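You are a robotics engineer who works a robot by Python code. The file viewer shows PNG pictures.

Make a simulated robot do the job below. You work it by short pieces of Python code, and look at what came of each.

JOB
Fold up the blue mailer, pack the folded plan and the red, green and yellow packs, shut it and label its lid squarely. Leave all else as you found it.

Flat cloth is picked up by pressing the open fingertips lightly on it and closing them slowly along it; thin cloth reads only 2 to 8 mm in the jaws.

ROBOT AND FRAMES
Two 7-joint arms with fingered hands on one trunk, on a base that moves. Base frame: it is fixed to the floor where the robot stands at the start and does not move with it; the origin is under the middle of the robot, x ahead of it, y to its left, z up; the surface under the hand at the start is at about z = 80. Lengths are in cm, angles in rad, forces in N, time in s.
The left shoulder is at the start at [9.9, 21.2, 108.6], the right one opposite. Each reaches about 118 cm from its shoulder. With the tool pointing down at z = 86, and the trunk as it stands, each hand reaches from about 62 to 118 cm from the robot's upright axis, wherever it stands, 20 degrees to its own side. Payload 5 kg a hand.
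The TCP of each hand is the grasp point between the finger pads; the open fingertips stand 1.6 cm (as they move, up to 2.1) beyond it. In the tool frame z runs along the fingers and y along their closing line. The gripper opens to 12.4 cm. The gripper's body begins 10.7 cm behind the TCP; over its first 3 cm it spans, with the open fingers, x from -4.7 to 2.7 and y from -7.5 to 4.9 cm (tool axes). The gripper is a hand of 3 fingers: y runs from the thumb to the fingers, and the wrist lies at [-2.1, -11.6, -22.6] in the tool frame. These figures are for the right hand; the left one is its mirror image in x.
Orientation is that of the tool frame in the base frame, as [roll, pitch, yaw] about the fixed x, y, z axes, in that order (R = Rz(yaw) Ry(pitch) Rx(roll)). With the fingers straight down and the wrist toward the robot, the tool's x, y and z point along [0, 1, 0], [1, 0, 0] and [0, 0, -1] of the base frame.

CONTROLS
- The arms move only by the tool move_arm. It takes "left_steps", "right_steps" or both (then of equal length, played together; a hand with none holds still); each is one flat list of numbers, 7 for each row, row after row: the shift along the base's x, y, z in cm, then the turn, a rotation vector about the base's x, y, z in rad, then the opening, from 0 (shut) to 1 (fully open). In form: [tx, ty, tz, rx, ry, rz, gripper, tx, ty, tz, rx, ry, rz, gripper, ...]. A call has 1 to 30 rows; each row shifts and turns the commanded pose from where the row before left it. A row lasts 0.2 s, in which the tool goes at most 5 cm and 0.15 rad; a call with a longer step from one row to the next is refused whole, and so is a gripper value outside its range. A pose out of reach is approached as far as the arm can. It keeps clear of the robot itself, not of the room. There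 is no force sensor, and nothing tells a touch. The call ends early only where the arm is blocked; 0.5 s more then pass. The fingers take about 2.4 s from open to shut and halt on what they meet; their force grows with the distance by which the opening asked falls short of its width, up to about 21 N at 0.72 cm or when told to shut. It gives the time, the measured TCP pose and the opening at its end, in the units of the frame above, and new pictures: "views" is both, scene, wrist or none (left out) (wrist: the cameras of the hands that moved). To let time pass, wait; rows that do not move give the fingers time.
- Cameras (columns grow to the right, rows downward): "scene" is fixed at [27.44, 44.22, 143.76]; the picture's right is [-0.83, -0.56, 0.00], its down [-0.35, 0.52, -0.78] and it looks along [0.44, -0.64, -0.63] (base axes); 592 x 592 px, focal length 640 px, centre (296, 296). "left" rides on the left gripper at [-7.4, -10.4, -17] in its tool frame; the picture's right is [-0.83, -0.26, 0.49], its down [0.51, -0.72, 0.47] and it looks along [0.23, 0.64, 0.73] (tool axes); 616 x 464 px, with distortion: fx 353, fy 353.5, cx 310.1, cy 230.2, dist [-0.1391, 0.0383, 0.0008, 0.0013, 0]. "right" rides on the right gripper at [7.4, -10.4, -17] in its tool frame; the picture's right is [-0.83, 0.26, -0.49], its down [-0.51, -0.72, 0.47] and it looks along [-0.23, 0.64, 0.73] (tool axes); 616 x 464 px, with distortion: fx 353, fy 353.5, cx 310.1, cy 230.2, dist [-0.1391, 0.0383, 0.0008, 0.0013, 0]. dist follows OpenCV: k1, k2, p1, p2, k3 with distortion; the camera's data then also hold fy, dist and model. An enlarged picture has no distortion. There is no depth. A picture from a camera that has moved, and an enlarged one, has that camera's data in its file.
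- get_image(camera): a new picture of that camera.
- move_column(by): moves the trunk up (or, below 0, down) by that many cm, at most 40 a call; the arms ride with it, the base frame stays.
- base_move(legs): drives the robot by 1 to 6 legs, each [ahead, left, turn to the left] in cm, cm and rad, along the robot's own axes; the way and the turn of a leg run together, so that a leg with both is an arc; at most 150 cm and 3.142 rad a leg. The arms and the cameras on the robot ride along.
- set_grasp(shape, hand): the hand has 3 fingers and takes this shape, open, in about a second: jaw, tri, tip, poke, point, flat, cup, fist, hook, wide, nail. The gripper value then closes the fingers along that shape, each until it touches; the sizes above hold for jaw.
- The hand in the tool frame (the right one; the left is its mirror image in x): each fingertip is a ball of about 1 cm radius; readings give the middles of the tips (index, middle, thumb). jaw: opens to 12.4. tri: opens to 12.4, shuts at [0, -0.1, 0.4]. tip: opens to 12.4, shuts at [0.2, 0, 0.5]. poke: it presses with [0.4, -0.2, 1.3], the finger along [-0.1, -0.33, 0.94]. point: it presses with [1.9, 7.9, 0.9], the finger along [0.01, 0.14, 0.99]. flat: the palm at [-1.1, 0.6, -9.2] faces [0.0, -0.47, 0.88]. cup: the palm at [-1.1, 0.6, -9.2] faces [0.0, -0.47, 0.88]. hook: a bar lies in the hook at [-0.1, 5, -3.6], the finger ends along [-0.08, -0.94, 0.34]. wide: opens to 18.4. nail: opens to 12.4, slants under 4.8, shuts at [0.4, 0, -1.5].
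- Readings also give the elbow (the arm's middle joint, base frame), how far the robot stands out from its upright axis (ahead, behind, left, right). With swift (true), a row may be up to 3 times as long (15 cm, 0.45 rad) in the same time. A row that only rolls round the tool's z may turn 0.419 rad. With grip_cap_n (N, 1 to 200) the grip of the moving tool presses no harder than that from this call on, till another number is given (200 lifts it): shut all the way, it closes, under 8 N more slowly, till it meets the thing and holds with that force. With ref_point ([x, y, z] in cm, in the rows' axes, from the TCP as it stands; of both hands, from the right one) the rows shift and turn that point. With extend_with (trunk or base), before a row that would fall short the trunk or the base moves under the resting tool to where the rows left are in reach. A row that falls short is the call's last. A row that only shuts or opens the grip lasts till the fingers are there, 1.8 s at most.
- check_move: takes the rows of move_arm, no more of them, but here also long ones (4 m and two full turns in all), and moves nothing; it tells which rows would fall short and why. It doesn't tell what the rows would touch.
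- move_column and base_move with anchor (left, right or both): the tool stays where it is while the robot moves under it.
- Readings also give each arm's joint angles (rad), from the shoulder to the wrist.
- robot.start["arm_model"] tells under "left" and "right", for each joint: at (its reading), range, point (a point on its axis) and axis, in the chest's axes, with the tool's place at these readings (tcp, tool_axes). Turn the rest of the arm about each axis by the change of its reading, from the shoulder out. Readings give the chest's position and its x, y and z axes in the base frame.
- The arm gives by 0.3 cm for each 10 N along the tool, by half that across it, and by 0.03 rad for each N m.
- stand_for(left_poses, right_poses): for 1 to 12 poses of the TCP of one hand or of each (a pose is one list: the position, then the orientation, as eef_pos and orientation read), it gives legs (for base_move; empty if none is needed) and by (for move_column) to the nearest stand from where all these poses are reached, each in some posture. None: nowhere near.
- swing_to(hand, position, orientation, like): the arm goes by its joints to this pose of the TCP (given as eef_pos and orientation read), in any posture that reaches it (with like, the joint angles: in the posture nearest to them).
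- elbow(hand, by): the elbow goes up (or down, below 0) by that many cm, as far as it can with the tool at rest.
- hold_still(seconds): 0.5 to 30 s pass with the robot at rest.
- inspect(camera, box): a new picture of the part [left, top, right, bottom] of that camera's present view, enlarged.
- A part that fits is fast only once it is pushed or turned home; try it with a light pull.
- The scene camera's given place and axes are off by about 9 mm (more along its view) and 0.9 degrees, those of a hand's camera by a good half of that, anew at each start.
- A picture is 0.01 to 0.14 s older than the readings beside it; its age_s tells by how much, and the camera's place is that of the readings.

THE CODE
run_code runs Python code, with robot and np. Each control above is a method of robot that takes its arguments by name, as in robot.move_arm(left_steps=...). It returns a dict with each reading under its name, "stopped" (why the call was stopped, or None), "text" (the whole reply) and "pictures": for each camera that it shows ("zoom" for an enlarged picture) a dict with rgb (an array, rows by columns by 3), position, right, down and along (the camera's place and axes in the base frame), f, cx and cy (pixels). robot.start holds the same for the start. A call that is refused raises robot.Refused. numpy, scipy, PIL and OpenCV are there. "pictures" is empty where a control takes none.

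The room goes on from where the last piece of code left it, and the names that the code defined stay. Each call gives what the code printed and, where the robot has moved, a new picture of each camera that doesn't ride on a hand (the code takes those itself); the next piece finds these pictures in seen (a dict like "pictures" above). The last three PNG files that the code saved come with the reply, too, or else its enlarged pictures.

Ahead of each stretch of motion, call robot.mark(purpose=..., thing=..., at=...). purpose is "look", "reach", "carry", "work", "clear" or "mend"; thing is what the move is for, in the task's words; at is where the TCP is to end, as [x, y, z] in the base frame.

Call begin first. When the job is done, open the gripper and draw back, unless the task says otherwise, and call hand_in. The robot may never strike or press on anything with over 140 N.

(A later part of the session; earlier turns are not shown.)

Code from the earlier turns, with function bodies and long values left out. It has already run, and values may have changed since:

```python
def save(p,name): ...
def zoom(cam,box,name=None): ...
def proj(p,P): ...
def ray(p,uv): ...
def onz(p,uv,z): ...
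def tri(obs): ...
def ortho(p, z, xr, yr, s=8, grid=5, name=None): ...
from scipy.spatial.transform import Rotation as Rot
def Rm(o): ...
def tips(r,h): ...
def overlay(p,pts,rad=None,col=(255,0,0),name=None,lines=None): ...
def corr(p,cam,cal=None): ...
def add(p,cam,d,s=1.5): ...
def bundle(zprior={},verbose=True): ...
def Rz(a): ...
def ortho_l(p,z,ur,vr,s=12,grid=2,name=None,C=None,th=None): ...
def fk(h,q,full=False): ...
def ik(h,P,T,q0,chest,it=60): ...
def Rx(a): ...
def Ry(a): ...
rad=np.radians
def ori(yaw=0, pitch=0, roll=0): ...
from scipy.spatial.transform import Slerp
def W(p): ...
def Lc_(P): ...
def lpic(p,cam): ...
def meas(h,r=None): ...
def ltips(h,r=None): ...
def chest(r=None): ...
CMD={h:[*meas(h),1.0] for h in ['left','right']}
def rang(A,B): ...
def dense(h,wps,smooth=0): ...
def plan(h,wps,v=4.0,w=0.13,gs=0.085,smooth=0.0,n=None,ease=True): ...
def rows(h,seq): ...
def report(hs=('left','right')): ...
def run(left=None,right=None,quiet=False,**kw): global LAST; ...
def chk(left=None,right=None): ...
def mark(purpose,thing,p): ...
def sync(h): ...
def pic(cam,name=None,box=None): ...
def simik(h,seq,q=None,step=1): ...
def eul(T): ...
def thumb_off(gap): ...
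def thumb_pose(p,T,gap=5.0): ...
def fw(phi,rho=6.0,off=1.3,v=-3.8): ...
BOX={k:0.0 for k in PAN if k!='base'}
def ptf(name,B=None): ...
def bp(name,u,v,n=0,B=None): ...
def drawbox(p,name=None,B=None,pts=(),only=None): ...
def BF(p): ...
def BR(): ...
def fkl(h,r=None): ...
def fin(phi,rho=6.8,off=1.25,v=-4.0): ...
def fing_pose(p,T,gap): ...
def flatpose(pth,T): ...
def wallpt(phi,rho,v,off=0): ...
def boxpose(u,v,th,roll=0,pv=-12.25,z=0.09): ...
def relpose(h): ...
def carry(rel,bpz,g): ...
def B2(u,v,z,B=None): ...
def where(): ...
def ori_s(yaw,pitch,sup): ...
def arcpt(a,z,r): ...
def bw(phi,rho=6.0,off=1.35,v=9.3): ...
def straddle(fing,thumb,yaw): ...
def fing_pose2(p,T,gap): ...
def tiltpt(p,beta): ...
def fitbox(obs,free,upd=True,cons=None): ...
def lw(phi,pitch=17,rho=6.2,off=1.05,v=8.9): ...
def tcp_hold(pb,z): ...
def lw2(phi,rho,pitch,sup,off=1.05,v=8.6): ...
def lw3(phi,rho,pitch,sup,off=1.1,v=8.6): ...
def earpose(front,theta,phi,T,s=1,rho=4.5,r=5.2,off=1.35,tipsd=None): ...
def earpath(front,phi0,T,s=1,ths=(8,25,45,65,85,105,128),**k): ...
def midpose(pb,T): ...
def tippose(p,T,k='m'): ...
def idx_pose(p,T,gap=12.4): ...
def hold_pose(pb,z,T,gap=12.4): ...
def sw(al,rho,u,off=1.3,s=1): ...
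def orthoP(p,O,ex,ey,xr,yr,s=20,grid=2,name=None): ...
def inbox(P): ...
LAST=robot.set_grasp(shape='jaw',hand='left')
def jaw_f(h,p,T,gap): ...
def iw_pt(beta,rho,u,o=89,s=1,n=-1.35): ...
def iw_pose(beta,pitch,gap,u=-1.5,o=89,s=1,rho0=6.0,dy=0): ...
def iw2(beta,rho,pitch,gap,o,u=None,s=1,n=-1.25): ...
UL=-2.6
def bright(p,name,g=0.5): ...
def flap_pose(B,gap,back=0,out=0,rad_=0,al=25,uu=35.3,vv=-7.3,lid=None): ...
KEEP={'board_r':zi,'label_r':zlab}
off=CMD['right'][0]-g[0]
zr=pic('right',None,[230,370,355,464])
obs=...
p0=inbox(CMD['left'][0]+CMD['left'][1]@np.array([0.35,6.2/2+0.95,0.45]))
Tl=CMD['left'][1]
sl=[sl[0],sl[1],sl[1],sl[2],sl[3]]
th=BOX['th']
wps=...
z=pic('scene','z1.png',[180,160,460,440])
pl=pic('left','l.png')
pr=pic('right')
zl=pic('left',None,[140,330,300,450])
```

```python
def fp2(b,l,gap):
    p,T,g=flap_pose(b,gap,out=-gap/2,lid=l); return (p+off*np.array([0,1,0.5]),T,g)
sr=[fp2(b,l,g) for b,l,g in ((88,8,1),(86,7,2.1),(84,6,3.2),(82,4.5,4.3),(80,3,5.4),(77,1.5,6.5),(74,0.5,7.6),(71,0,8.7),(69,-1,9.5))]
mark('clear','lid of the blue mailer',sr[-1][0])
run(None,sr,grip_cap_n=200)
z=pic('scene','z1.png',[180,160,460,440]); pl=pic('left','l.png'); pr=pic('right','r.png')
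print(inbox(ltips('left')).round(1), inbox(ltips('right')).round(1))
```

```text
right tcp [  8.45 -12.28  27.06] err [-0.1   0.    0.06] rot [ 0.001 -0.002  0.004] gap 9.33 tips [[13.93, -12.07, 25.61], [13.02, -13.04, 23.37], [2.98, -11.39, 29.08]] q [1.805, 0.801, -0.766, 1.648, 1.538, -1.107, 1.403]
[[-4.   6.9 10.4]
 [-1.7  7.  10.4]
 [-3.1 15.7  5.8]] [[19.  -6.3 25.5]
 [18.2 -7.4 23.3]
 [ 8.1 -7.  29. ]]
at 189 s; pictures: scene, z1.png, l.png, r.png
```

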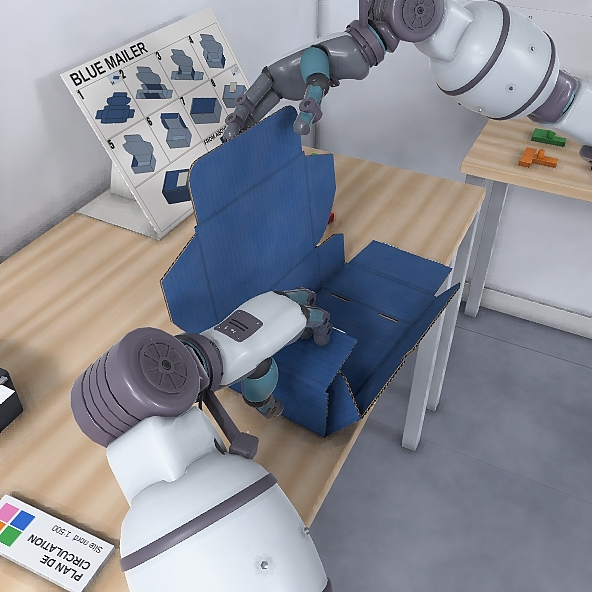

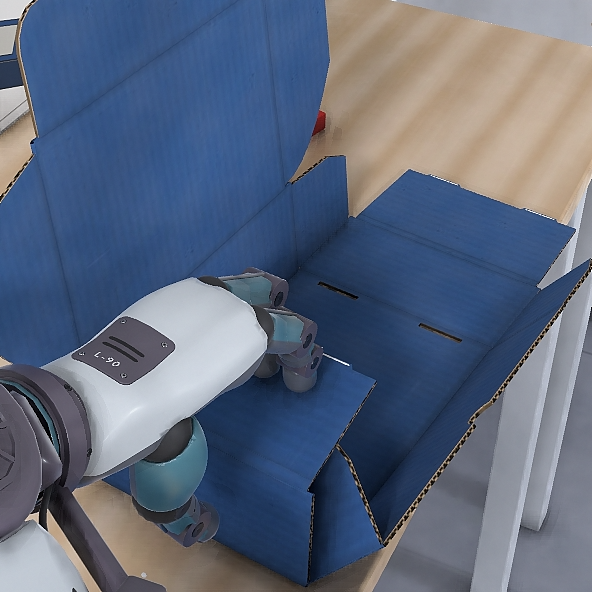

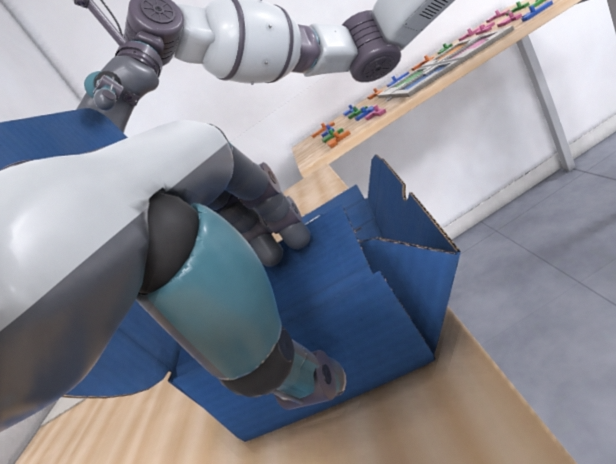

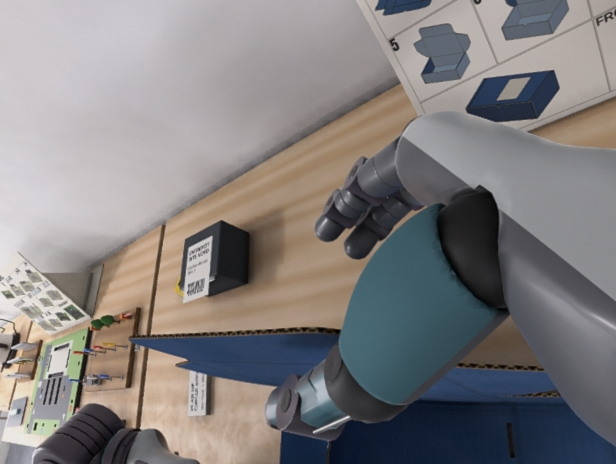

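```python
KEEP['label_r2']=pic('right',None,[150,200,290,320])
obs=[(z,'iL',-7.35,28.52,-0.15,(376,382)),(z,'B',15.9,-12.1,0,(290,181)),(z,'iR',7.35,-28.52,0,(410,169)),(z,'iR',-7.35,-28.52,0,(577,229)),(z,'oL',-8.08,12.25,0,(307,586)),(z,'oL',-8.08,20.1,-0.15,(312,494)),(z,'F',-15.73,12.1,-0.15,(385,546)),(z,'lid',31.4,11.25,0,(33,143)),
(pl,'oL',-8.08,12.25,0,(435,359)),(pl,'oL',8.08,12.25,0,(245,441)),(pl,'B',15.9,12.1,0,(167,381)),(pl,'F',-15.73,12.1,-0.15,(460,251)),(pl,'iL',-7.35,28.52,-0.3,(343,209))]
fitbox(obs,['u','v','th','F','B','oL','sL','iL','lid'],cons=lambda B:[(B['sL']-B['iL'])*0.1])
def fpinch(F,pitch,gap,v=-4.5,rho=5.2,back=0,yaw=0):
    Bx=dict(BOX);Bx['F']=F; T=ori(BOX['th']+yaw,pitch)
    return (bp('F',-8-rho,v,-0.15,Bx)-T[:,2]*(back+0.4),T,gap/12.4)
g0=fpinch(BOX['F'],20,6)
Tc=CMD['right'][1]; Tm=Slerp([0,1],Rot.from_matrix([Tc,g0[1]]))
wps=[(CMD['right'][0]-Tc[:,2]*7.5,Tc,0.72),(CMD['right'][0]-Tc[:,2]*9+np.array([-9,0,-1]),Tm(0.15).as_matrix(),0.65),(np.array([-15,-12,19]),Tm(0.75).as_matrix(),0.5),fpinch(BOX['F'],20,6,back=6),g0]
seq=plan('right',wps,v=4.0,w=0.13,smooth=0.9)
print(len(seq)); q=simik('right',seq,step=3)
simik('right',[fpinch(f,p,0) for f,p in ((65,15),(78,9),(89,3))],q); chk(None,seq)
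for s_ in seq[::2]:
    g=s_[2]*12.4; print(inbox(s_[0]+s_[1]@np.array([-1.6,g/2+0.95,0.45])).round(1), inbox(s_[0]+s_[1]@thumb_off(g)).round(1))
```

```text
{'u': -4.14, 'v': -3.41, 'th': -7.08, 'F': 54.76, 'B': 83.34, 'oL': 90.59, 'sL': 41.33, 'iL': 40.67, 'lid': -0.59} res [[0, 2], [0, 0], [-1, -1], [-1, 0], [1, -2], [0, 0], [-4, 1], [0, -1], [1, -2], [-1, -2], [0, 1], [1, 4], [1, -3]]
16
0 [  8.6 -13.5  27.5] [ 1.81  0.81 -0.75  1.64  1.55 -1.12  1.39] 0.0 0.0 elbow [-35. -54.  18.]
3 [  3.3 -20.   29.7] [ 1.82  0.97 -0.72  1.75  1.59 -1.19  1.35] 0.0 0.0 elbow [-40. -59.  20.]
6 [ -5.2 -17.6  25.9] [ 1.89  1.08 -0.86  2.08  1.35 -1.24  1.46] 0.0 0.0 elbow [-44. -62.  23.]
9 [-12.4 -13.5  20.8] [ 2.04  1.05 -1.08  2.37  1.04 -1.45  1.6 ] 0.0 0.0 elbow [-42. -61.  26.]
12 [-16.9  -8.   12.8] [ 2.19  0.82 -1.5   2.49  0.68 -1.76  1.76] 1.4 0.03 elbow [-33. -54.  29.]
13 [-17.1  -6.7   9.4] [ 2.19  0.74 -1.61  2.49  0.57 -1.82  1.79] 1.1 0.02 elbow [-30. -51.  28.]
15 [-15.7  -6.5   4.6] [ 2.07  0.73 -1.63  2.47  0.42 -1.81  1.75] 0.0 0.0 elbow [-30. -50.  23.]
0 [-14.9  -6.6   5. ] [ 2.09  0.75 -1.59  2.43  0.55 -1.75  1.72] 0.0 0.0 elbow [-31. -51.  24.]
1 [-13.8  -6.8   5.4] [ 2.13  0.76 -1.57  2.37  0.71 -1.69  1.68] 0.0 0.0 elbow [-31. -51.  26.]
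2 [-12.7  -6.9   5.5] [ 2.16  0.76 -1.55  2.3   0.85 -1.63  1.63] 0.0 0.0 elbow [-31. -51.  27.]
right hand would fall short: row 13 (row 13: joint 4 at its end (1 is at the shoulder); short by 1.0 cm and 0.035 rad; another posture of the arm reaches the last pose; with extend_with the robot looks for a place from which the rows are in reach)
right fingertips at the last pose, as now bent (base frame): [[55.1, -14.5, 86.1], [55.2, -17.0, 86.1], [44.2, -15.4, 82.4]]
[18.5 -8.7 23.8] [ 8.5 -8.1 29.4]
[ 17.2 -14.7  26.2] [  7.7 -13.9  31.4]
[ 10.4 -16.8  26.1] [  1.1 -15.4  30. ]
[  5.  -15.6  23.8] [ -4.  -13.5  26.1]
[ -0.2 -13.7  21.3] [ -8.8 -11.4  22. ]
[ -5.2 -11.5  18.5] [-13.3  -9.3  17.7]
[-8.2 -7.8 13.3] [-15.9  -6.   11.2]
[-7.7 -6.1  6.6] [-15.3  -4.5   4. ]
at 189 s; pictures: scene, 390_zoom.png
```

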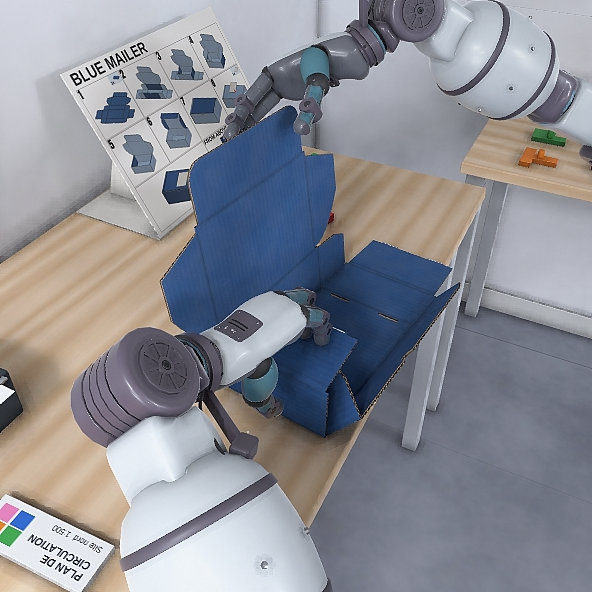

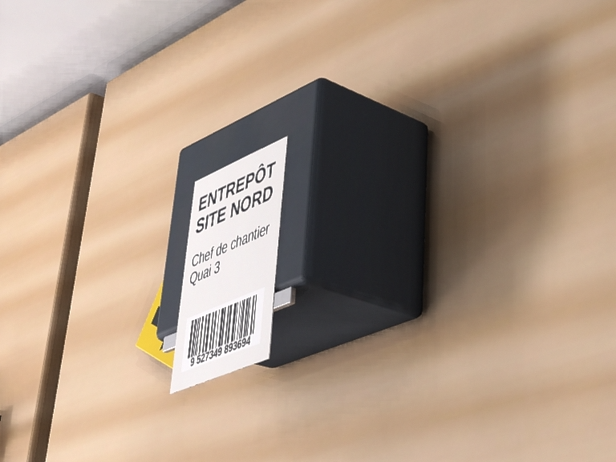

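```python
g0=fpinch(BOX['F'],11,6,rho=5.6,yaw=5)
Tm=Slerp([0,1],Rot.from_matrix([Tc,g0[1]]))
wps=[(CMD['right'][0]-Tc[:,2]*7.5,Tc,0.72),(CMD['right'][0]-Tc[:,2]*9+np.array([-9,0,-1]),Tm(0.15).as_matrix(),0.65),(np.array([-14,-12,18]),Tm(0.7).as_matrix(),0.5),fpinch(BOX['F'],5,6,back=5,rho=5.6,yaw=5),g0]
seq=plan('right',wps,v=4.0,w=0.13,smooth=0.9)
q=simik('right',seq,step=3); r=robot.check_move(right_steps=rows('right',seq)); print(r['text'])
if 'every row is in reach' in r['text']:
    mark('reach','front wall of the blue mailer',seq[-1][0])
    run(None,seq)
    z=pic('scene','z1.png',[220,200,500,480]); pl=pic('left','l.png'); pr=pic('right')
    drawbox(pr,'r.png')
    print(inbox(ltips('left')).round(1), inbox(ltips('right')).round(1))
```

```text
0 [  8.6 -13.5  27.5] [ 1.81  0.81 -0.75  1.64  1.55 -1.12  1.39] 0.0 0.0 elbow [-35. -54.  18.]
3 [  3.3 -20.   29.7] [ 1.82  0.96 -0.72  1.74  1.61 -1.2   1.33] 0.0 0.0 elbow [-40. -59.  20.]
6 [ -5.6 -17.2  25. ] [ 1.89  1.07 -0.86  2.05  1.41 -1.25  1.4 ] 0.0 0.0 elbow [-43. -62.  23.]
9 [-13.  -12.4  18.5] [ 2.02  1.04 -1.1   2.33  1.12 -1.42  1.51] 0.0 0.0 elbow [-41. -61.  25.]
12 [-16.   -7.1   9.9] [ 2.18  0.82 -1.48  2.41  0.87 -1.63  1.6 ] 0.0 0.0 elbow [-33. -53.  28.]
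14 [-15.9  -6.5   4.9] [ 2.1   0.79 -1.57  2.43  0.63 -1.66  1.64] 0.0 0.0 elbow [-32. -52.  25.]
every row is in reach
right fingertips at the last pose, as now bent (base frame): [[54.9, -14.0, 85.6], [55.3, -16.5, 85.6], [43.7, -16.0, 83.6]]
right tcp [-15.91  -6.42   4.83] err [ 0.01  0.07 -0.08] rot [-0.001 -0.003 -0.002] gap 6.07 tips [[-11.85, -5.81, 5.14], [-11.91, -8.03, 5.15], [-19.81, -6.31, 3.68]] q [1.868, 0.761, -1.332, 2.433, 0.56, -1.766, 1.494]
[[-4.   7.  10.2]
 [-1.6  6.9 10.2]
 [-3.1 15.8  5.5]] [[ -7.4  -3.3   5.1]
 [ -7.1  -5.5   5.1]
 [-15.2  -4.8   3.6]]
at 192 s; pictures: scene, z1.png, l.png, r.png
```

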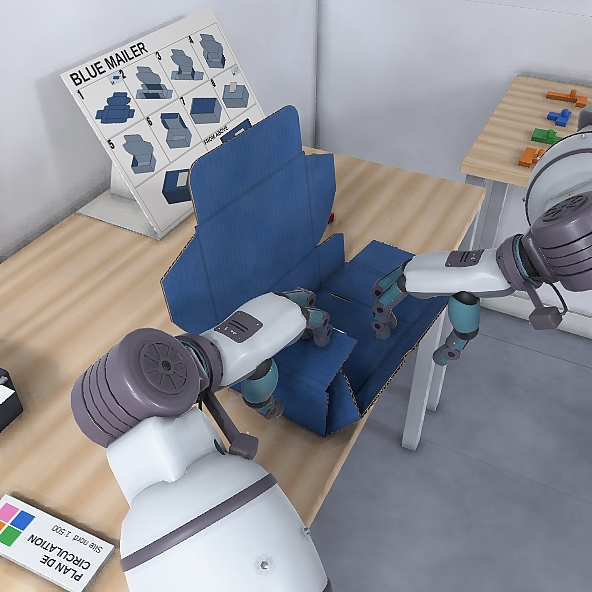

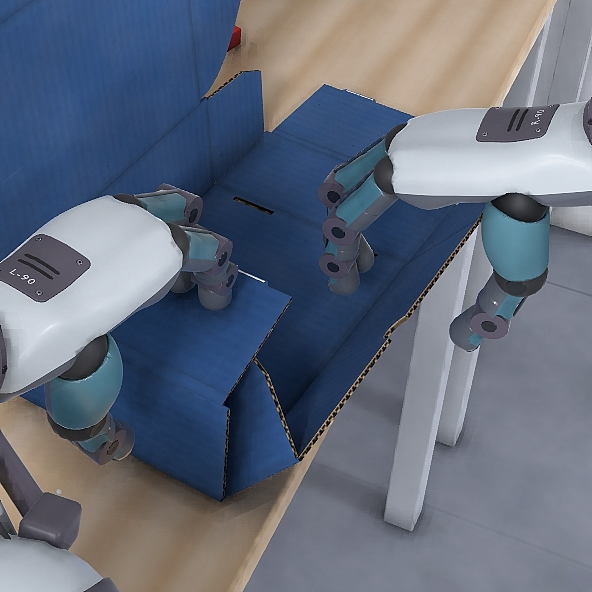

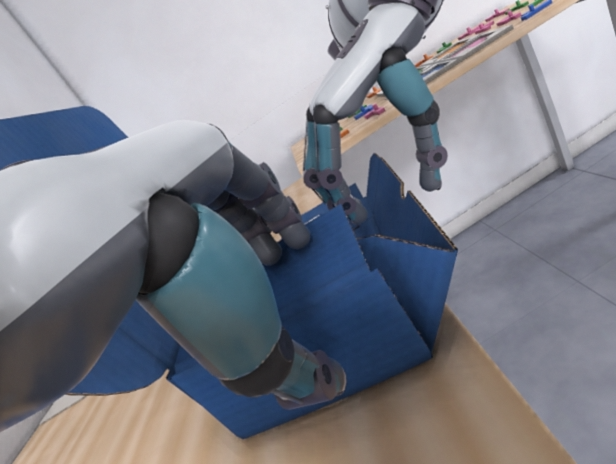

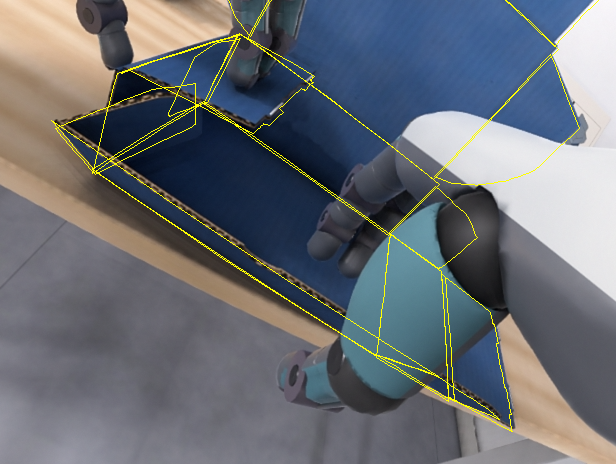

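```python
zr=pic('right',None,[40,20,320,230]); bright(zr,'z3.png',0.4); report()
```

```text
left tcp [-5.87  8.4   8.36] err [-0.06 -0.17 -0.  ] rot [-0.004  0.005 -0.001] gap 7.89 tips [[-7.24, 3.98, 10.24], [-4.85, 3.59, 10.24], [-5.31, 12.62, 5.63]] q [1.408, 0.548, -0.431, 1.656, 1.855, -1.518, -0.909]
right tcp [-15.91  -6.42   4.83] err [ 0.01  0.07 -0.08] rot [-0.001 -0.003 -0.002] gap 6.07 tips [[-11.85, -5.81, 5.14], [-11.91, -8.03, 5.15], [-19.81, -6.31, 3.68]] q [1.868, 0.761, -1.332, 2.433, 0.56, -1.766, 1.494]
at 192 s; pictures: z3.png
```

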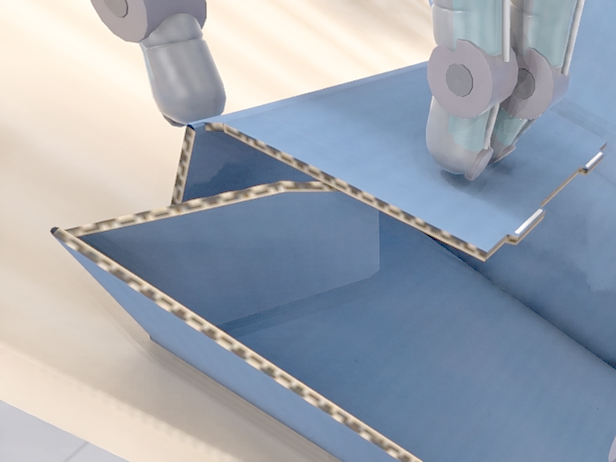

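```python
F0=BOX['F']
mark('work','front wall of the blue mailer',fpinch(88,3,0,rho=5.4,yaw=2)[0])
run(None,[(CMD['right'][0],CMD['right'][1],0.0)],quiet=True)
wps=[fpinch(f,p,0,rho=r_,yaw=y) for f,p,r_,y in ((62,10,5.45,4),(70,8,5.35,3),(79,5,5.3,2),(88,2,5.3,1))]
sr=plan('right',wps,v=0.6,w=0.05)
sl=plan('left',[(CMD['left'][0]+np.array([0,0,-0.25]),None,None)],n=len(sr))
run(sl,sr)
z=pic('scene','z1.png',[220,200,500,480]); pl=pic('left','l.png'); pr=pic('right')
zr=pic('right',None,[0,0,320,240]); bright(zr,'z3.png',0.4)
print(inbox(ltips('left')).round(1), inbox(ltips('right')).round(1))
```

```text
left tcp [-5.78  8.46  8.27] err [ 0.03 -0.11  0.16] rot [-0.007  0.002  0.002] gap 7.88 tips [[-7.14, 4.05, 10.16], [-4.77, 3.65, 10.16], [-5.23, 12.68, 5.54]] q [1.407, 0.548, -0.429, 1.655, 1.855, -1.517, -0.913]
right tcp [-12.91  -6.81   5.61] err [-0.08  0.06 -0.03] rot [0.001 0.002 0.005] gap 0.24 tips [[-12.11, -6.03, 5.25], [-12.21, -8.35, 5.24], [-13.98, -6.73, 5.25]] q [1.885, 0.731, -1.248, 2.29, 0.766, -1.775, 1.452]
[[-3.9  7.  10.1]
 [-1.5  6.9 10.1]
 [-3.1 15.8  5.4]] [[-7.6 -3.6  5.2]
 [-7.4 -5.9  5.2]
 [-9.4 -4.5  5.2]]
at 198 s; pictures: scene, z1.png, l.png, z3.png
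```

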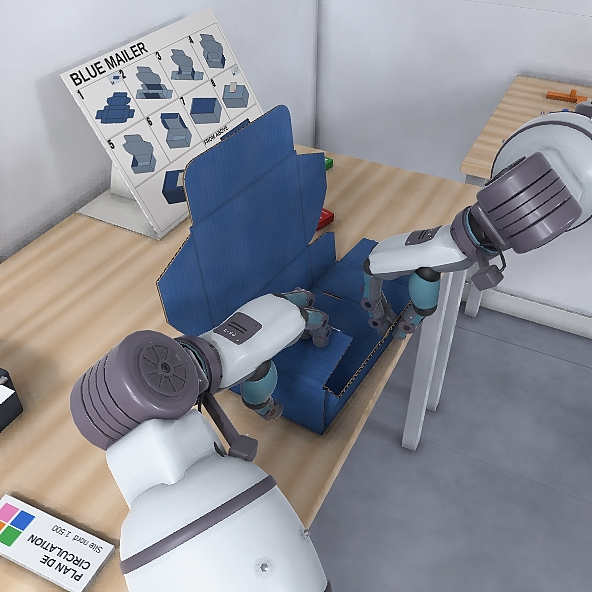

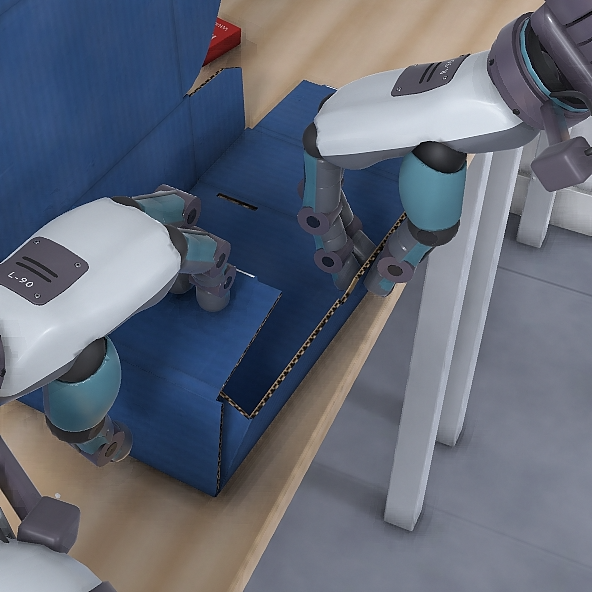

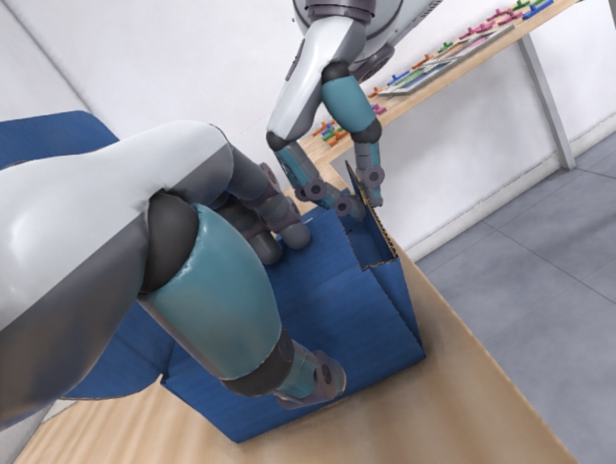

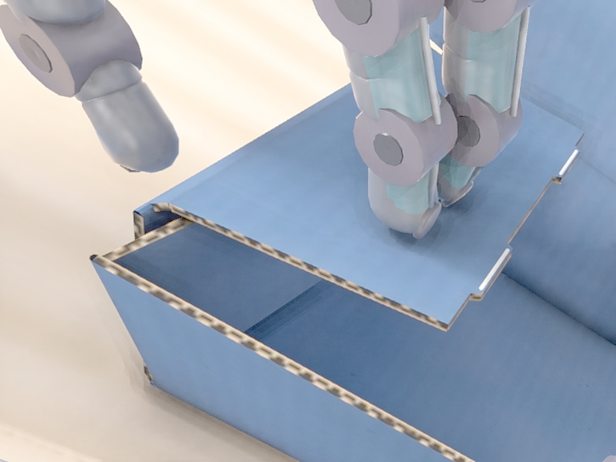

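```python
BOX.update(F=76,eFL=105)
obs=[(z,'iL',-7.35,28.52,-0.15,(281,294)),(z,'B',15.9,-12.1,0,(189,93)),(z,'iR',7.35,-28.52,0,(305,80)),(z,'oL',-8.08,12.25,0,(217,495)),(z,'oL',-8.08,20.1,-0.15,(221,403)),(z,'F',-15.73,12.1,-0.15,(251,417)),(z,'oR',8.08,-20.1,0,(249,128)),
(pl,'oL',-8.08,12.25,0,(425,357)),(pl,'oL',8.08,12.25,0,(237,442)),(pl,'B',15.9,12.1,0,(161,381)),(pl,'F',-15.73,12.1,-0.15,(398,258)),(pl,'iL',-7.35,28.52,-0.3,(333,207)),
(zr,'iL',-7.35,28.52,-0.15,(447,328)),(zr,'iL',7.35,28.52,-0.15,(583,136)),(zr,'F',-15.73,12.1,-0.15,(93,258)),(zr,'oL',-8.08,20.1,-0.15,(138,213))]
fitbox(obs,['u','v','th','F','B','oL','sL','iL'],cons=lambda B:[(B['sL']-B['iL'])*0.1])
print(inbox(ltips('left')).round(1), inbox(ltips('right')).round(1))
drawbox(zr,'z3.png')
```

```text
{'u': -3.26, 'v': -3.53, 'th': -5.44, 'F': 76.86, 'B': 83.96, 'oL': 89.85, 'sL': 30.89, 'iL': 51.6} res [[-1, -2], [1, 0], [0, -1], [1, -3], [0, 1], [-2, 1], [-2, -1], [1, -2], [0, -1], [0, 2], [0, 3], [0, 1], [0, 1], [2, 0], [0, 1], [-1, 0]]
[[-4.6  7.2 10.1]
 [-2.2  7.  10.1]
 [-3.5 15.9  5.4]] [[ -8.6  -3.3   5.2]
 [ -8.5  -5.7   5.2]
 [-10.4  -4.2   5.2]]
at 198 s; pictures: z3.png
```

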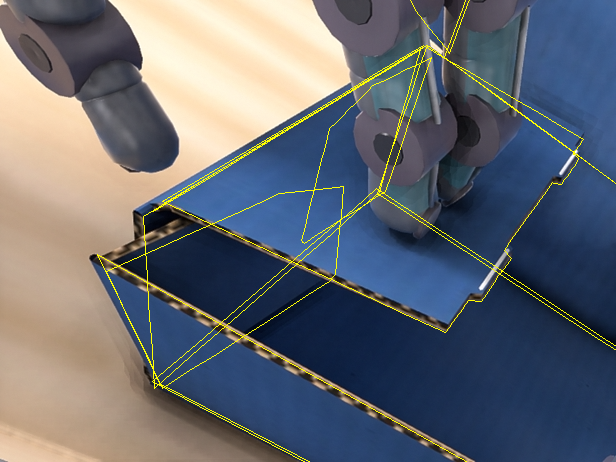

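```python
du=BR()[:,0]; p=CMD['right'][0]; T=ori(BOX['th'],2)
sr=[(p+np.array([0,0,-0.3]),T,0),(p+np.array([0,0,-0.55]),T,0)]+[(p+du*d+np.array([0,0,-0.55+dz]),T,0) for d,dz in ((0.3,0.06),(0.6,0.1),(0.9,0.13),(1.1,0.14))]
mark('work','front wall of the blue mailer',sr[-1][0])
run(None,sr)
z=pic('scene','z1.png',[220,200,500,480]); pl=pic('left','l.png'); pr=pic('right')
zr=pic('right',None,[0,0,320,240]); bright(zr,'z3.png',0.4)
report();print(inbox(ltips('left')).round(1), inbox(ltips('right')).round(1))
```

```text
right tcp [-11.7  -7.    5.7] err [ 0.04 -0.03  0.47] rot [0.002 0.001 0.002] gap 0.29 tips [[-10.91, -6.19, 5.41], [-10.99, -8.55, 5.33], [-12.66, -6.94, 5.48]] q [1.897, 0.735, -1.257, 2.264, 0.771, -1.745, 1.431]
left tcp [-6.    8.48  8.18] err [-0.19 -0.09  0.07] rot [-0.002  0.003 -0.003] gap 7.8 tips [[-7.38, 4.07, 10.05], [-5.0, 3.86, 9.99], [-5.43, 12.71, 5.46]] q [1.407, 0.548, -0.433, 1.655, 1.854, -1.52, -0.913]
right tcp [-11.7  -7.    5.7] err [ 0.04 -0.03  0.47] rot [0.002 0.001 0.002] gap 0.29 tips [[-10.91, -6.19, 5.41], [-10.99, -8.55, 5.33], [-12.66, -6.94, 5.48]] q [1.897, 0.735, -1.257, 2.264, 0.771, -1.745, 1.431]
[[-4.8  7.2 10. ]
 [-2.4  7.2  9.9]
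 [-3.7 16.   5.4]] [[-7.4 -3.4  5.3]
 [-7.2 -5.7  5.2]
 [-9.  -4.3  5.4]]
at 199 s; pictures: scene, z1.png, l.png, z3.png
```

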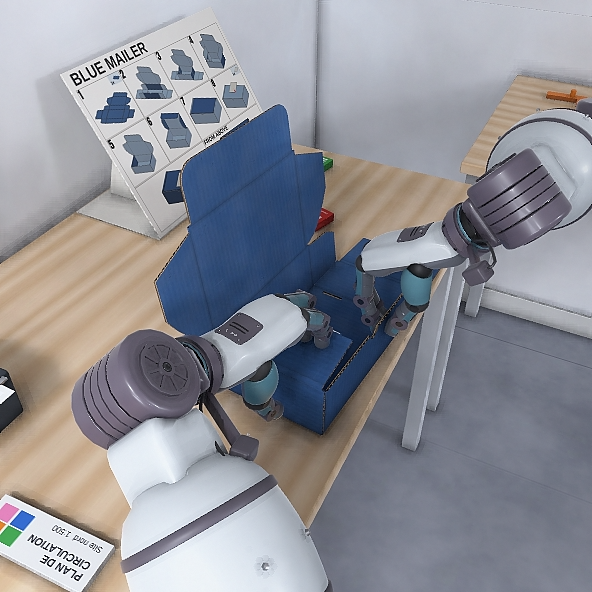

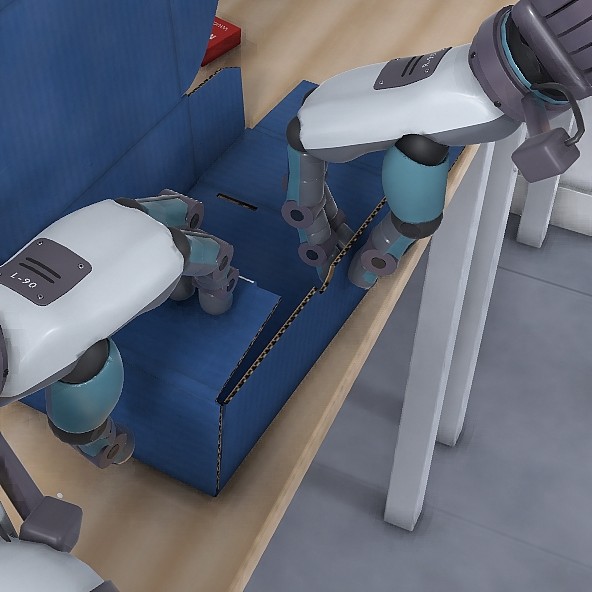

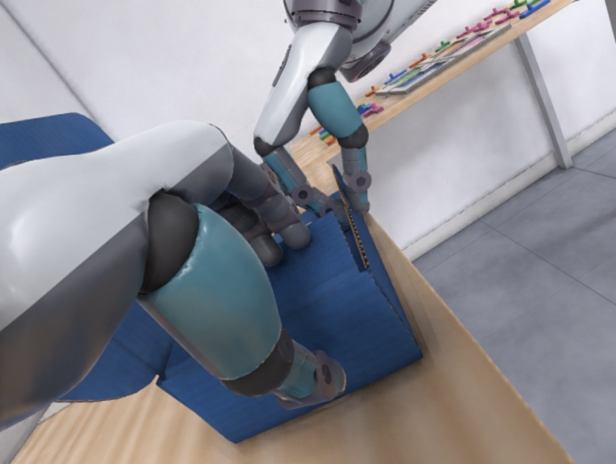

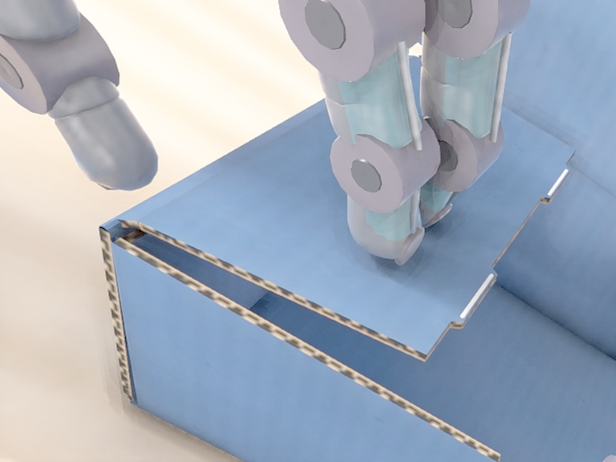

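```python
BOX.update(F=89.5,u=-3.2,eFL=90,eBL=90)
UL=-3.4
def iw3(beta,rho,pitch,thv,o=90,u=None,s=1,n=-1.25,gap=None):
    P=iw_pt(beta,rho,UL if u is None else u,o,s,n); T=ori(-90*s+BOX['th'],pitch)
    if gap is None: gap=(thv-s*inbox(P)[1])/np.cos(rad(pitch))-2.0
    return jaw_f('left' if s>0 else 'right',P,T,max(gap,0))
wps=[iw3(95,4.6,24,15.3),iw3(110,4.5,18,14.6),iw3(125,4.4,12,13.9),iw3(140,4.3,6,13.6),iw3(152,4.3,2,13.5)]
for w_ in wps:
    T=w_[1]; g=w_[2]*12.4
    print(inbox(w_[0]+T@np.array([0.35,g/2+0.95,0.45])).round(1), inbox(w_[0]+T@thumb_off(g)).round(1),round(g,1))
sl=plan('left',wps,v=0.7,w=0.06,gs=0.045,smooth=0.3,ease=False); print(len(sl),[round(s_[2]*12.4,1) for s_ in sl])
mark('work','left inner wall of the blue mailer',sl[-1][0])
run(sl)
z=pic('scene','z1.png',[220,200,500,480]); pl=pic('left','l.png'); pr=pic('right')
zr=pic('right',None,[0,0,320,240]); bright(zr,'z3.png',0.4)
report();print(inbox(ltips('left')).round(1), inbox(ltips('right')).round(1))
```

```text
[-3.4  7.1  8.8] [-3.8 15.3  5.3] 7.0
[-3.4  7.1  7.6] [-3.7 14.6  5.2] 5.9
[-3.4  7.4  6.4] [-3.7 13.9  5.1] 4.6
[-3.4  8.   5.3] [-3.7 13.6  4.8] 3.6
[-3.4  8.6  4.6] [-3.7 13.5  4.5] 2.9
9 [7.3, 6.7, 6.2, 5.6, 5.1, 4.5, 4.0, 3.4, 2.9]
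left tcp [-6.09  7.71  5.19] err [-0.2  -0.1   0.15] rot [0.001 0.004 0.001] gap 3.84 tips [[-7.13, 4.97, 4.87], [-4.88, 4.48, 4.87], [-5.85, 10.25, 4.79]] q [1.567, 0.555, -0.661, 1.724, 1.56, -1.635, -0.731]
left tcp [-6.09  7.71  5.19] err [-0.2  -0.1   0.15] rot [0.001 0.004 0.001] gap 3.84 tips [[-7.13, 4.97, 4.87], [-4.88, 4.48, 4.87], [-5.85, 10.25, 4.79]] q [1.567, 0.555, -0.661, 1.724, 1.56, -1.635, -0.731]
right tcp [-11.67  -7.01   5.7 ] err [ 0.07 -0.03  0.47] rot [ 0.005 -0.003  0.001] gap 0.2 tips [[-10.85, -6.21, 5.31], [-10.96, -8.55, 5.33], [-12.63, -6.95, 5.48]] q [1.897, 0.735, -1.257, 2.264, 0.77, -1.744, 1.431]
[[-4.7  8.1  4.8]
 [-2.4  7.8  4.8]
 [-3.9 13.5  4.7]] [[-7.4 -3.4  5.2]
 [-7.2 -5.7  5.2]
 [-9.1 -4.3  5.4]]
at 202 s; pictures: scene, z1.png, l.png, z3.png
```

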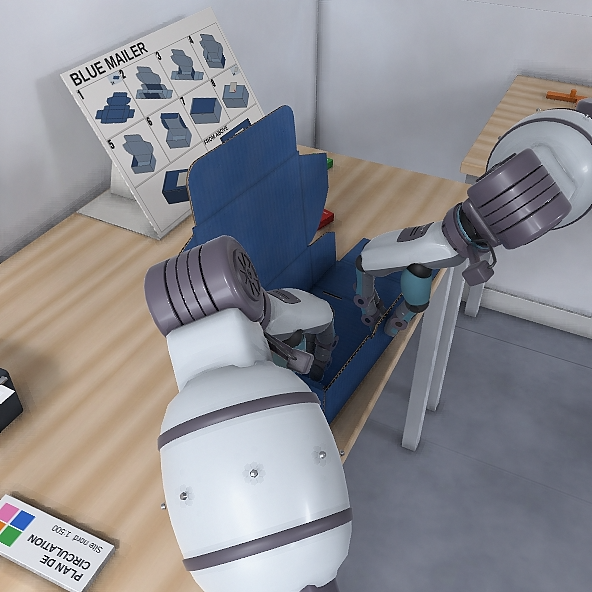

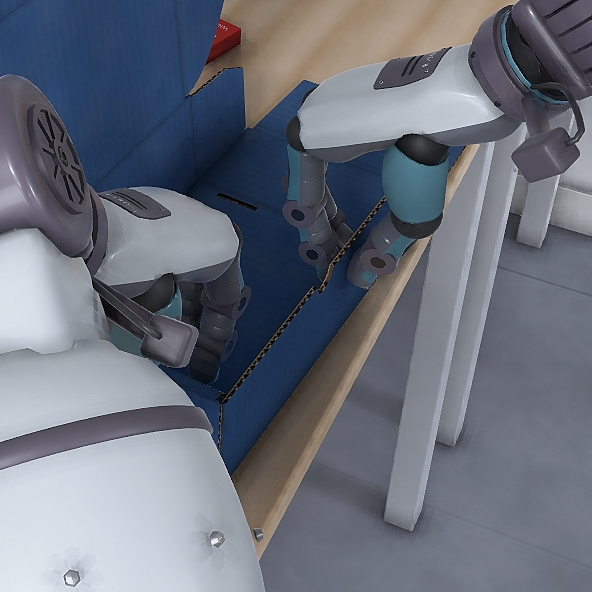

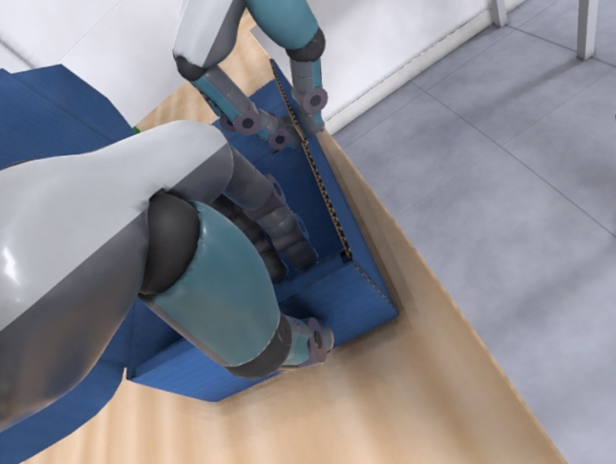

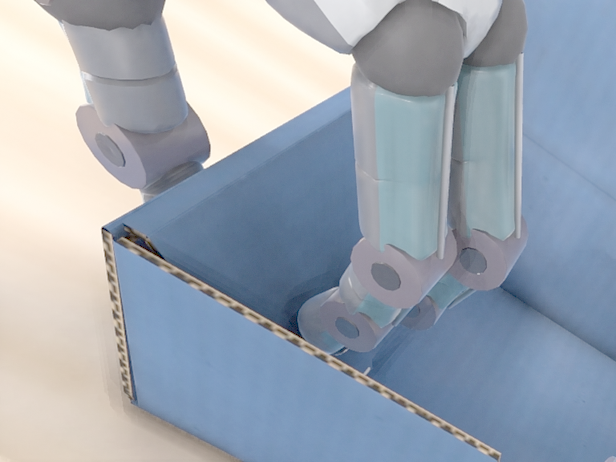

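```python
T=ori(-90+BOX['th'],0)
def tcpb(u,v,z): return BF([u,v,z])
sl=[(tcpb(UL-0.4,v_,z_),T,g_/12.4) for v_,z_,g_ in ((11.1,4.7,2.3),(11.35,4.45,1.7),(11.6,4.25,1.1),(11.8,4.15,0.5),(11.9,4.1,0.0))]
mark('work','left inner wall of the blue mailer',sl[-1][0])
run(sl+[sl[-1]]*2)
z=pic('scene','z1.png',[220,200,500,480]); pl=pic('left','l.png'); pr=pic('right')
zr=pic('right',None,[0,0,320,240]); bright(zr,'z3.png',0.4)
report();print(inbox(ltips('left')).round(1), inbox(ltips('right')).round(1)); print(LAST['text'][:600])
```

```text
left tcp [-5.95  8.58  4.32] err [-0.1  -0.1   0.13] rot [-0.     0.001  0.004] gap 2.25 tips [[-6.94, 6.77, 3.95], [-4.66, 6.38, 3.89], [-5.77, 10.15, 4.09]] q [1.566, 0.567, -0.674, 1.726, 1.543, -1.644, -0.737]
left tcp [-5.95  8.58  4.32] err [-0.1  -0.1   0.13] rot [-0.     0.001  0.004] gap 2.25 tips [[-6.94, 6.77, 3.95], [-4.66, 6.38, 3.89], [-5.77, 10.15, 4.09]] q [1.566, 0.567, -0.674, 1.726, 1.543, -1.644, -0.737]
right tcp [-11.65  -6.99   5.71] err [ 0.09 -0.02  0.48] rot [ 0.004 -0.003  0.004] gap 0.2 tips [[-10.83, -6.19, 5.32], [-10.98, -8.77, 5.27], [-12.61, -6.93, 5.49]] q [1.897, 0.735, -1.257, 2.264, 0.77, -1.744, 1.431]
[[-4.7  9.9  3.9]
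 [-2.4  9.7  3.8]
 [-3.9 13.4  4. ]] [[-7.3 -3.4  5.2]
 [-7.2 -6.   5.2]
 [-9.  -4.3  5.4]]
time_s: 203.5
left_eef_pos: [57.38, 0.81, 84.39]
left_orientation: [3.141, 0.001, 0.038]
left_finger_gap: 2.25
left_shape: jaw
left_fingertips: [[-0.82, 1.89, 0.37], [1.49, 2.07, 0.43], [0.04, -1.58, 0.23]]
left_joint angles: [1.566, 0.567, -0.674, 1.726, 1.543, -1.644, -0.737]
left_elbow: [26.19, 33.54, 86.36]
right_eef_pos: [53.73, -15.36, 85.78]
right_orientation: [3.104, -0.004, 1.608]
right_finger_gap: 0.2
right_shape: jaw
right_fingertips: [[0.87, 0.72, 0.42], [-1.71, 0.81, 0.46], [-0.03, -0.97, 0.18]]
right_joint angles: [1.897, 0.735, -1.257, 2.264, 0.77, -1.744, 1.431]
right_elbow: [3
at 205 s; pictures: scene, z1.png, l.png, z3.png
```

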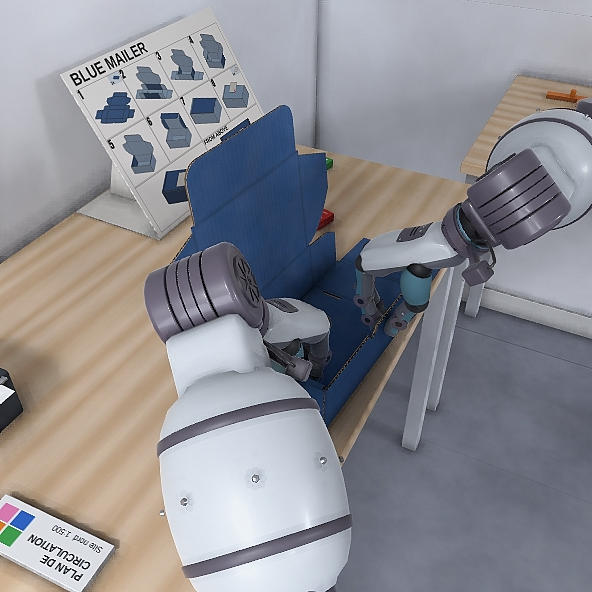

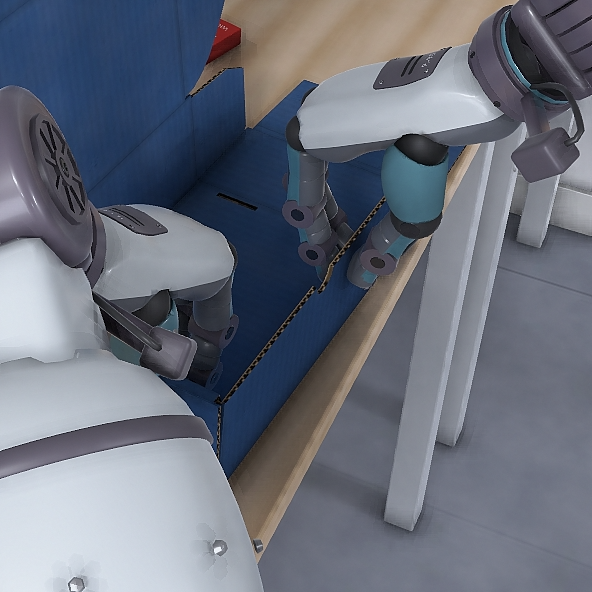

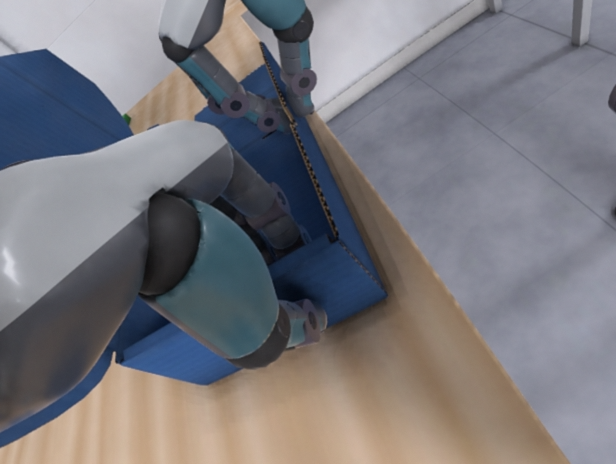

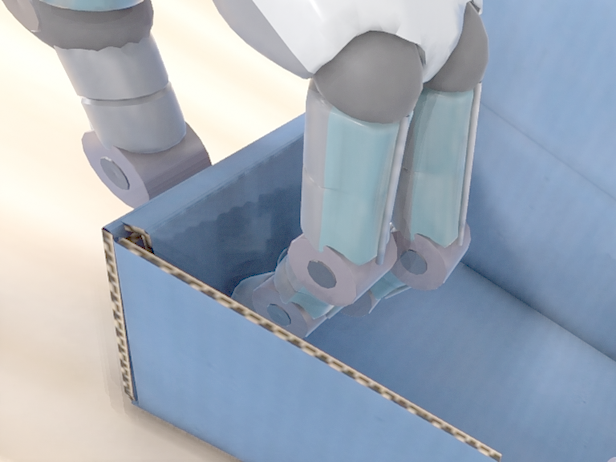

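```python
def refresh():
    r=robot.get_image(camera='scene')
    LAST.update({k:v for k,v in r.items() if k!='pictures'})
    return r
r=refresh(); print(list(r.keys())); report()
zr=pic('right',None,[40,90,260,240]); bright(zr,'z3.png',0.4)
zl=pic('left',None,[250,170,400,320]); bright(zl,'z2.png',0.4)
```

```text
['stopped', 'text', 'taken', 'pictures']
left tcp [-5.95  8.58  4.32] err [-0.1  -0.1   0.13] rot [-0.     0.001  0.004] gap 2.25 tips [[-6.94, 6.77, 3.95], [-4.66, 6.38, 3.89], [-5.77, 10.15, 4.09]] q [1.566, 0.567, -0.674, 1.726, 1.543, -1.644, -0.737]
right tcp [-11.65  -6.99   5.71] err [ 0.09 -0.02  0.48] rot [ 0.004 -0.003  0.004] gap 0.2 tips [[-10.83, -6.19, 5.32], [-10.98, -8.77, 5.27], [-12.61, -6.93, 5.49]] q [1.897, 0.735, -1.257, 2.264, 0.77, -1.744, 1.431]
at 205 s; pictures: z3.png, z2.png
```

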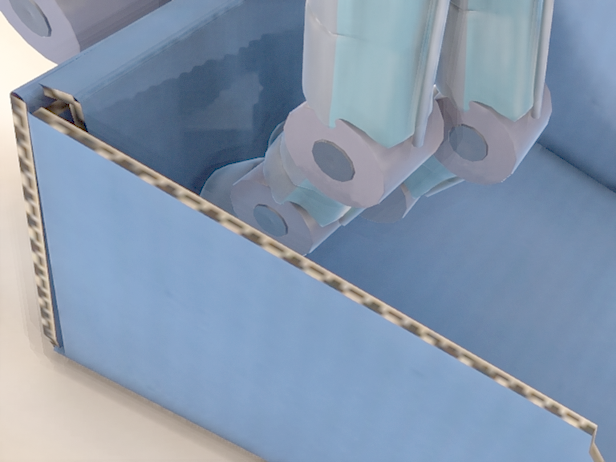

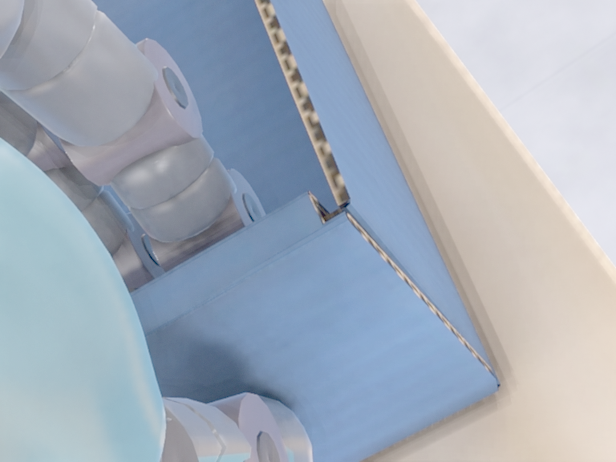

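```python
def refresh():
    global LAST
    LAST=robot.hold_still(seconds=0.5); report()
refresh(); print(LAST['left_fingertips']); print(inbox(ltips('left')).round(2))
BOX.update(sL=80,iL=85)
obs=[(zr,'oL',-8.08,20.1,-0.15,(17,98)),(zr,'iL',-7.65,20.75,-0.15,(72,100)),(zr,'sL',-7.7,20.1,-0.15,(42,92)),(zr,'F',-15.73,12.1,-0.15,(36,113)),(zr,'oL',-8.08,12.25,-0.15,(50,345)),
(zl,'oL',-8.08,20.1,-0.3,(346,212)),(zl,'iL',-7.65,20.75,-0.3,(308,193)),(zl,'oL',-8.08,12.25,-0.3,(499,388)),(zl,'F',-15.73,12.1,-0.15,(343,203))]
drawbox(zr,'z3.png',only=['oL','sL','iL','F','base']);drawbox(zl,'z2.png',only=['oL','sL','iL','F','base'])
```

```text
left tcp [-5.78  8.59  4.22] err [ 0.07 -0.09  0.03] rot [-0.002  0.     0.005] gap 2.13 tips [[-6.84, 7.11, 3.95], [-4.45, 6.76, 3.92], [-5.66, 10.0, 4.16]] q [1.566, 0.567, -0.672, 1.726, 1.541, -1.644, -0.738]
right tcp [-11.77  -6.98   5.56] err [-0.03 -0.    0.33] rot [ 0.002 -0.003  0.004] gap 0.22 tips [[-10.98, -6.17, 5.21], [-11.22, -8.6, 5.2], [-12.73, -6.92, 5.34]] q [1.897, 0.735, -1.257, 2.264, 0.77, -1.744, 1.431]
[[-0.92, 1.56, 0.27], [1.49, 1.7, 0.3], [-0.01, -1.42, 0.06]]
[[-4.63 10.25  3.86]
 [-2.22 10.12  3.83]
 [-3.74 13.23  4.07]]
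at 206 s; pictures: scene, z3.png, z2.png
```

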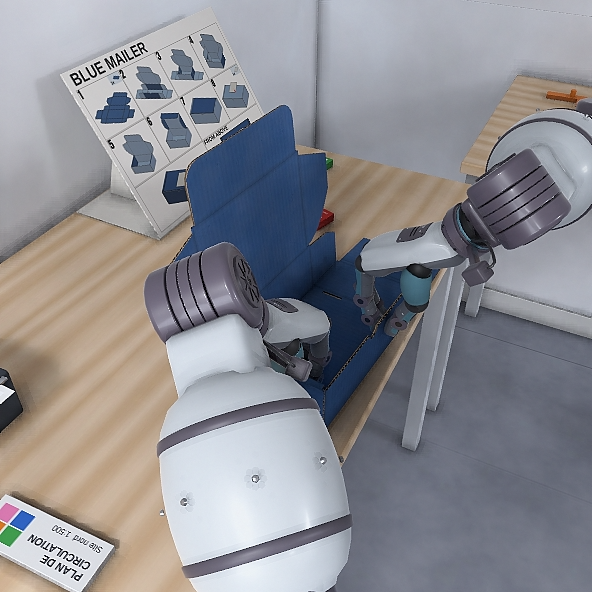

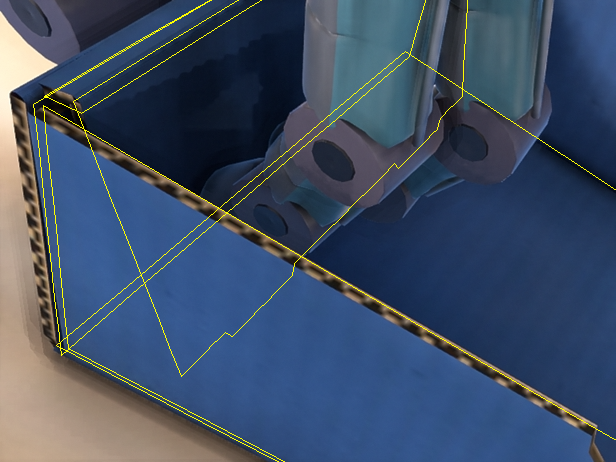

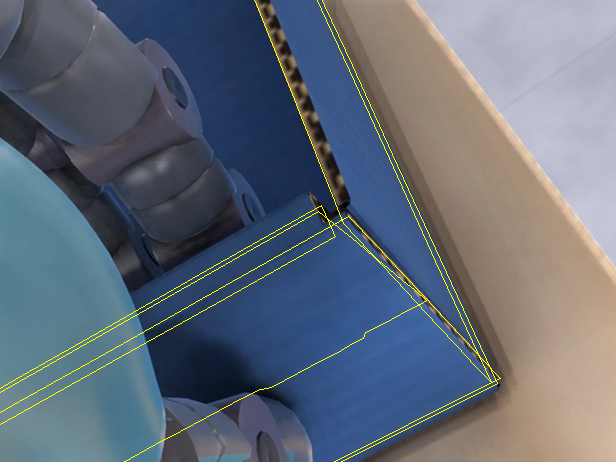

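```python
sl=[(tcpb(UL-0.4,11.9,z_),T,0.0) for z_ in (3.8,3.5,3.2,2.9,2.9)]
mark('work','left inner wall of the blue mailer',sl[-1][0])
run(sl)
zr=pic('right',None,[40,90,260,240]); bright(zr,'z3.png',0.4)
zl=pic('left',None,[250,140,400,290]); bright(zl,'z2.png',0.4)
print(LAST['left_fingertips']); print(inbox(ltips('left')).round(2))
```

```text
left tcp [-5.94  8.69  4.2 ] err [-0.08  0.01  1.21] rot [-0.005 -0.004  0.005] gap 2.02 tips [[-6.84, 7.26, 3.88], [-4.58, 6.89, 3.95], [-5.88, 10.15, 3.95]] q [1.559, 0.569, -0.672, 1.728, 1.539, -1.639, -0.744]
[[-0.77, 1.5, 0.32], [1.51, 1.67, 0.26], [-0.07, -1.46, 0.24]]
[[-4.65 10.39  3.79]
 [-2.36 10.24  3.86]
 [-3.96 13.36  3.86]]
at 207 s; pictures: scene, z3.png, z2.png
```

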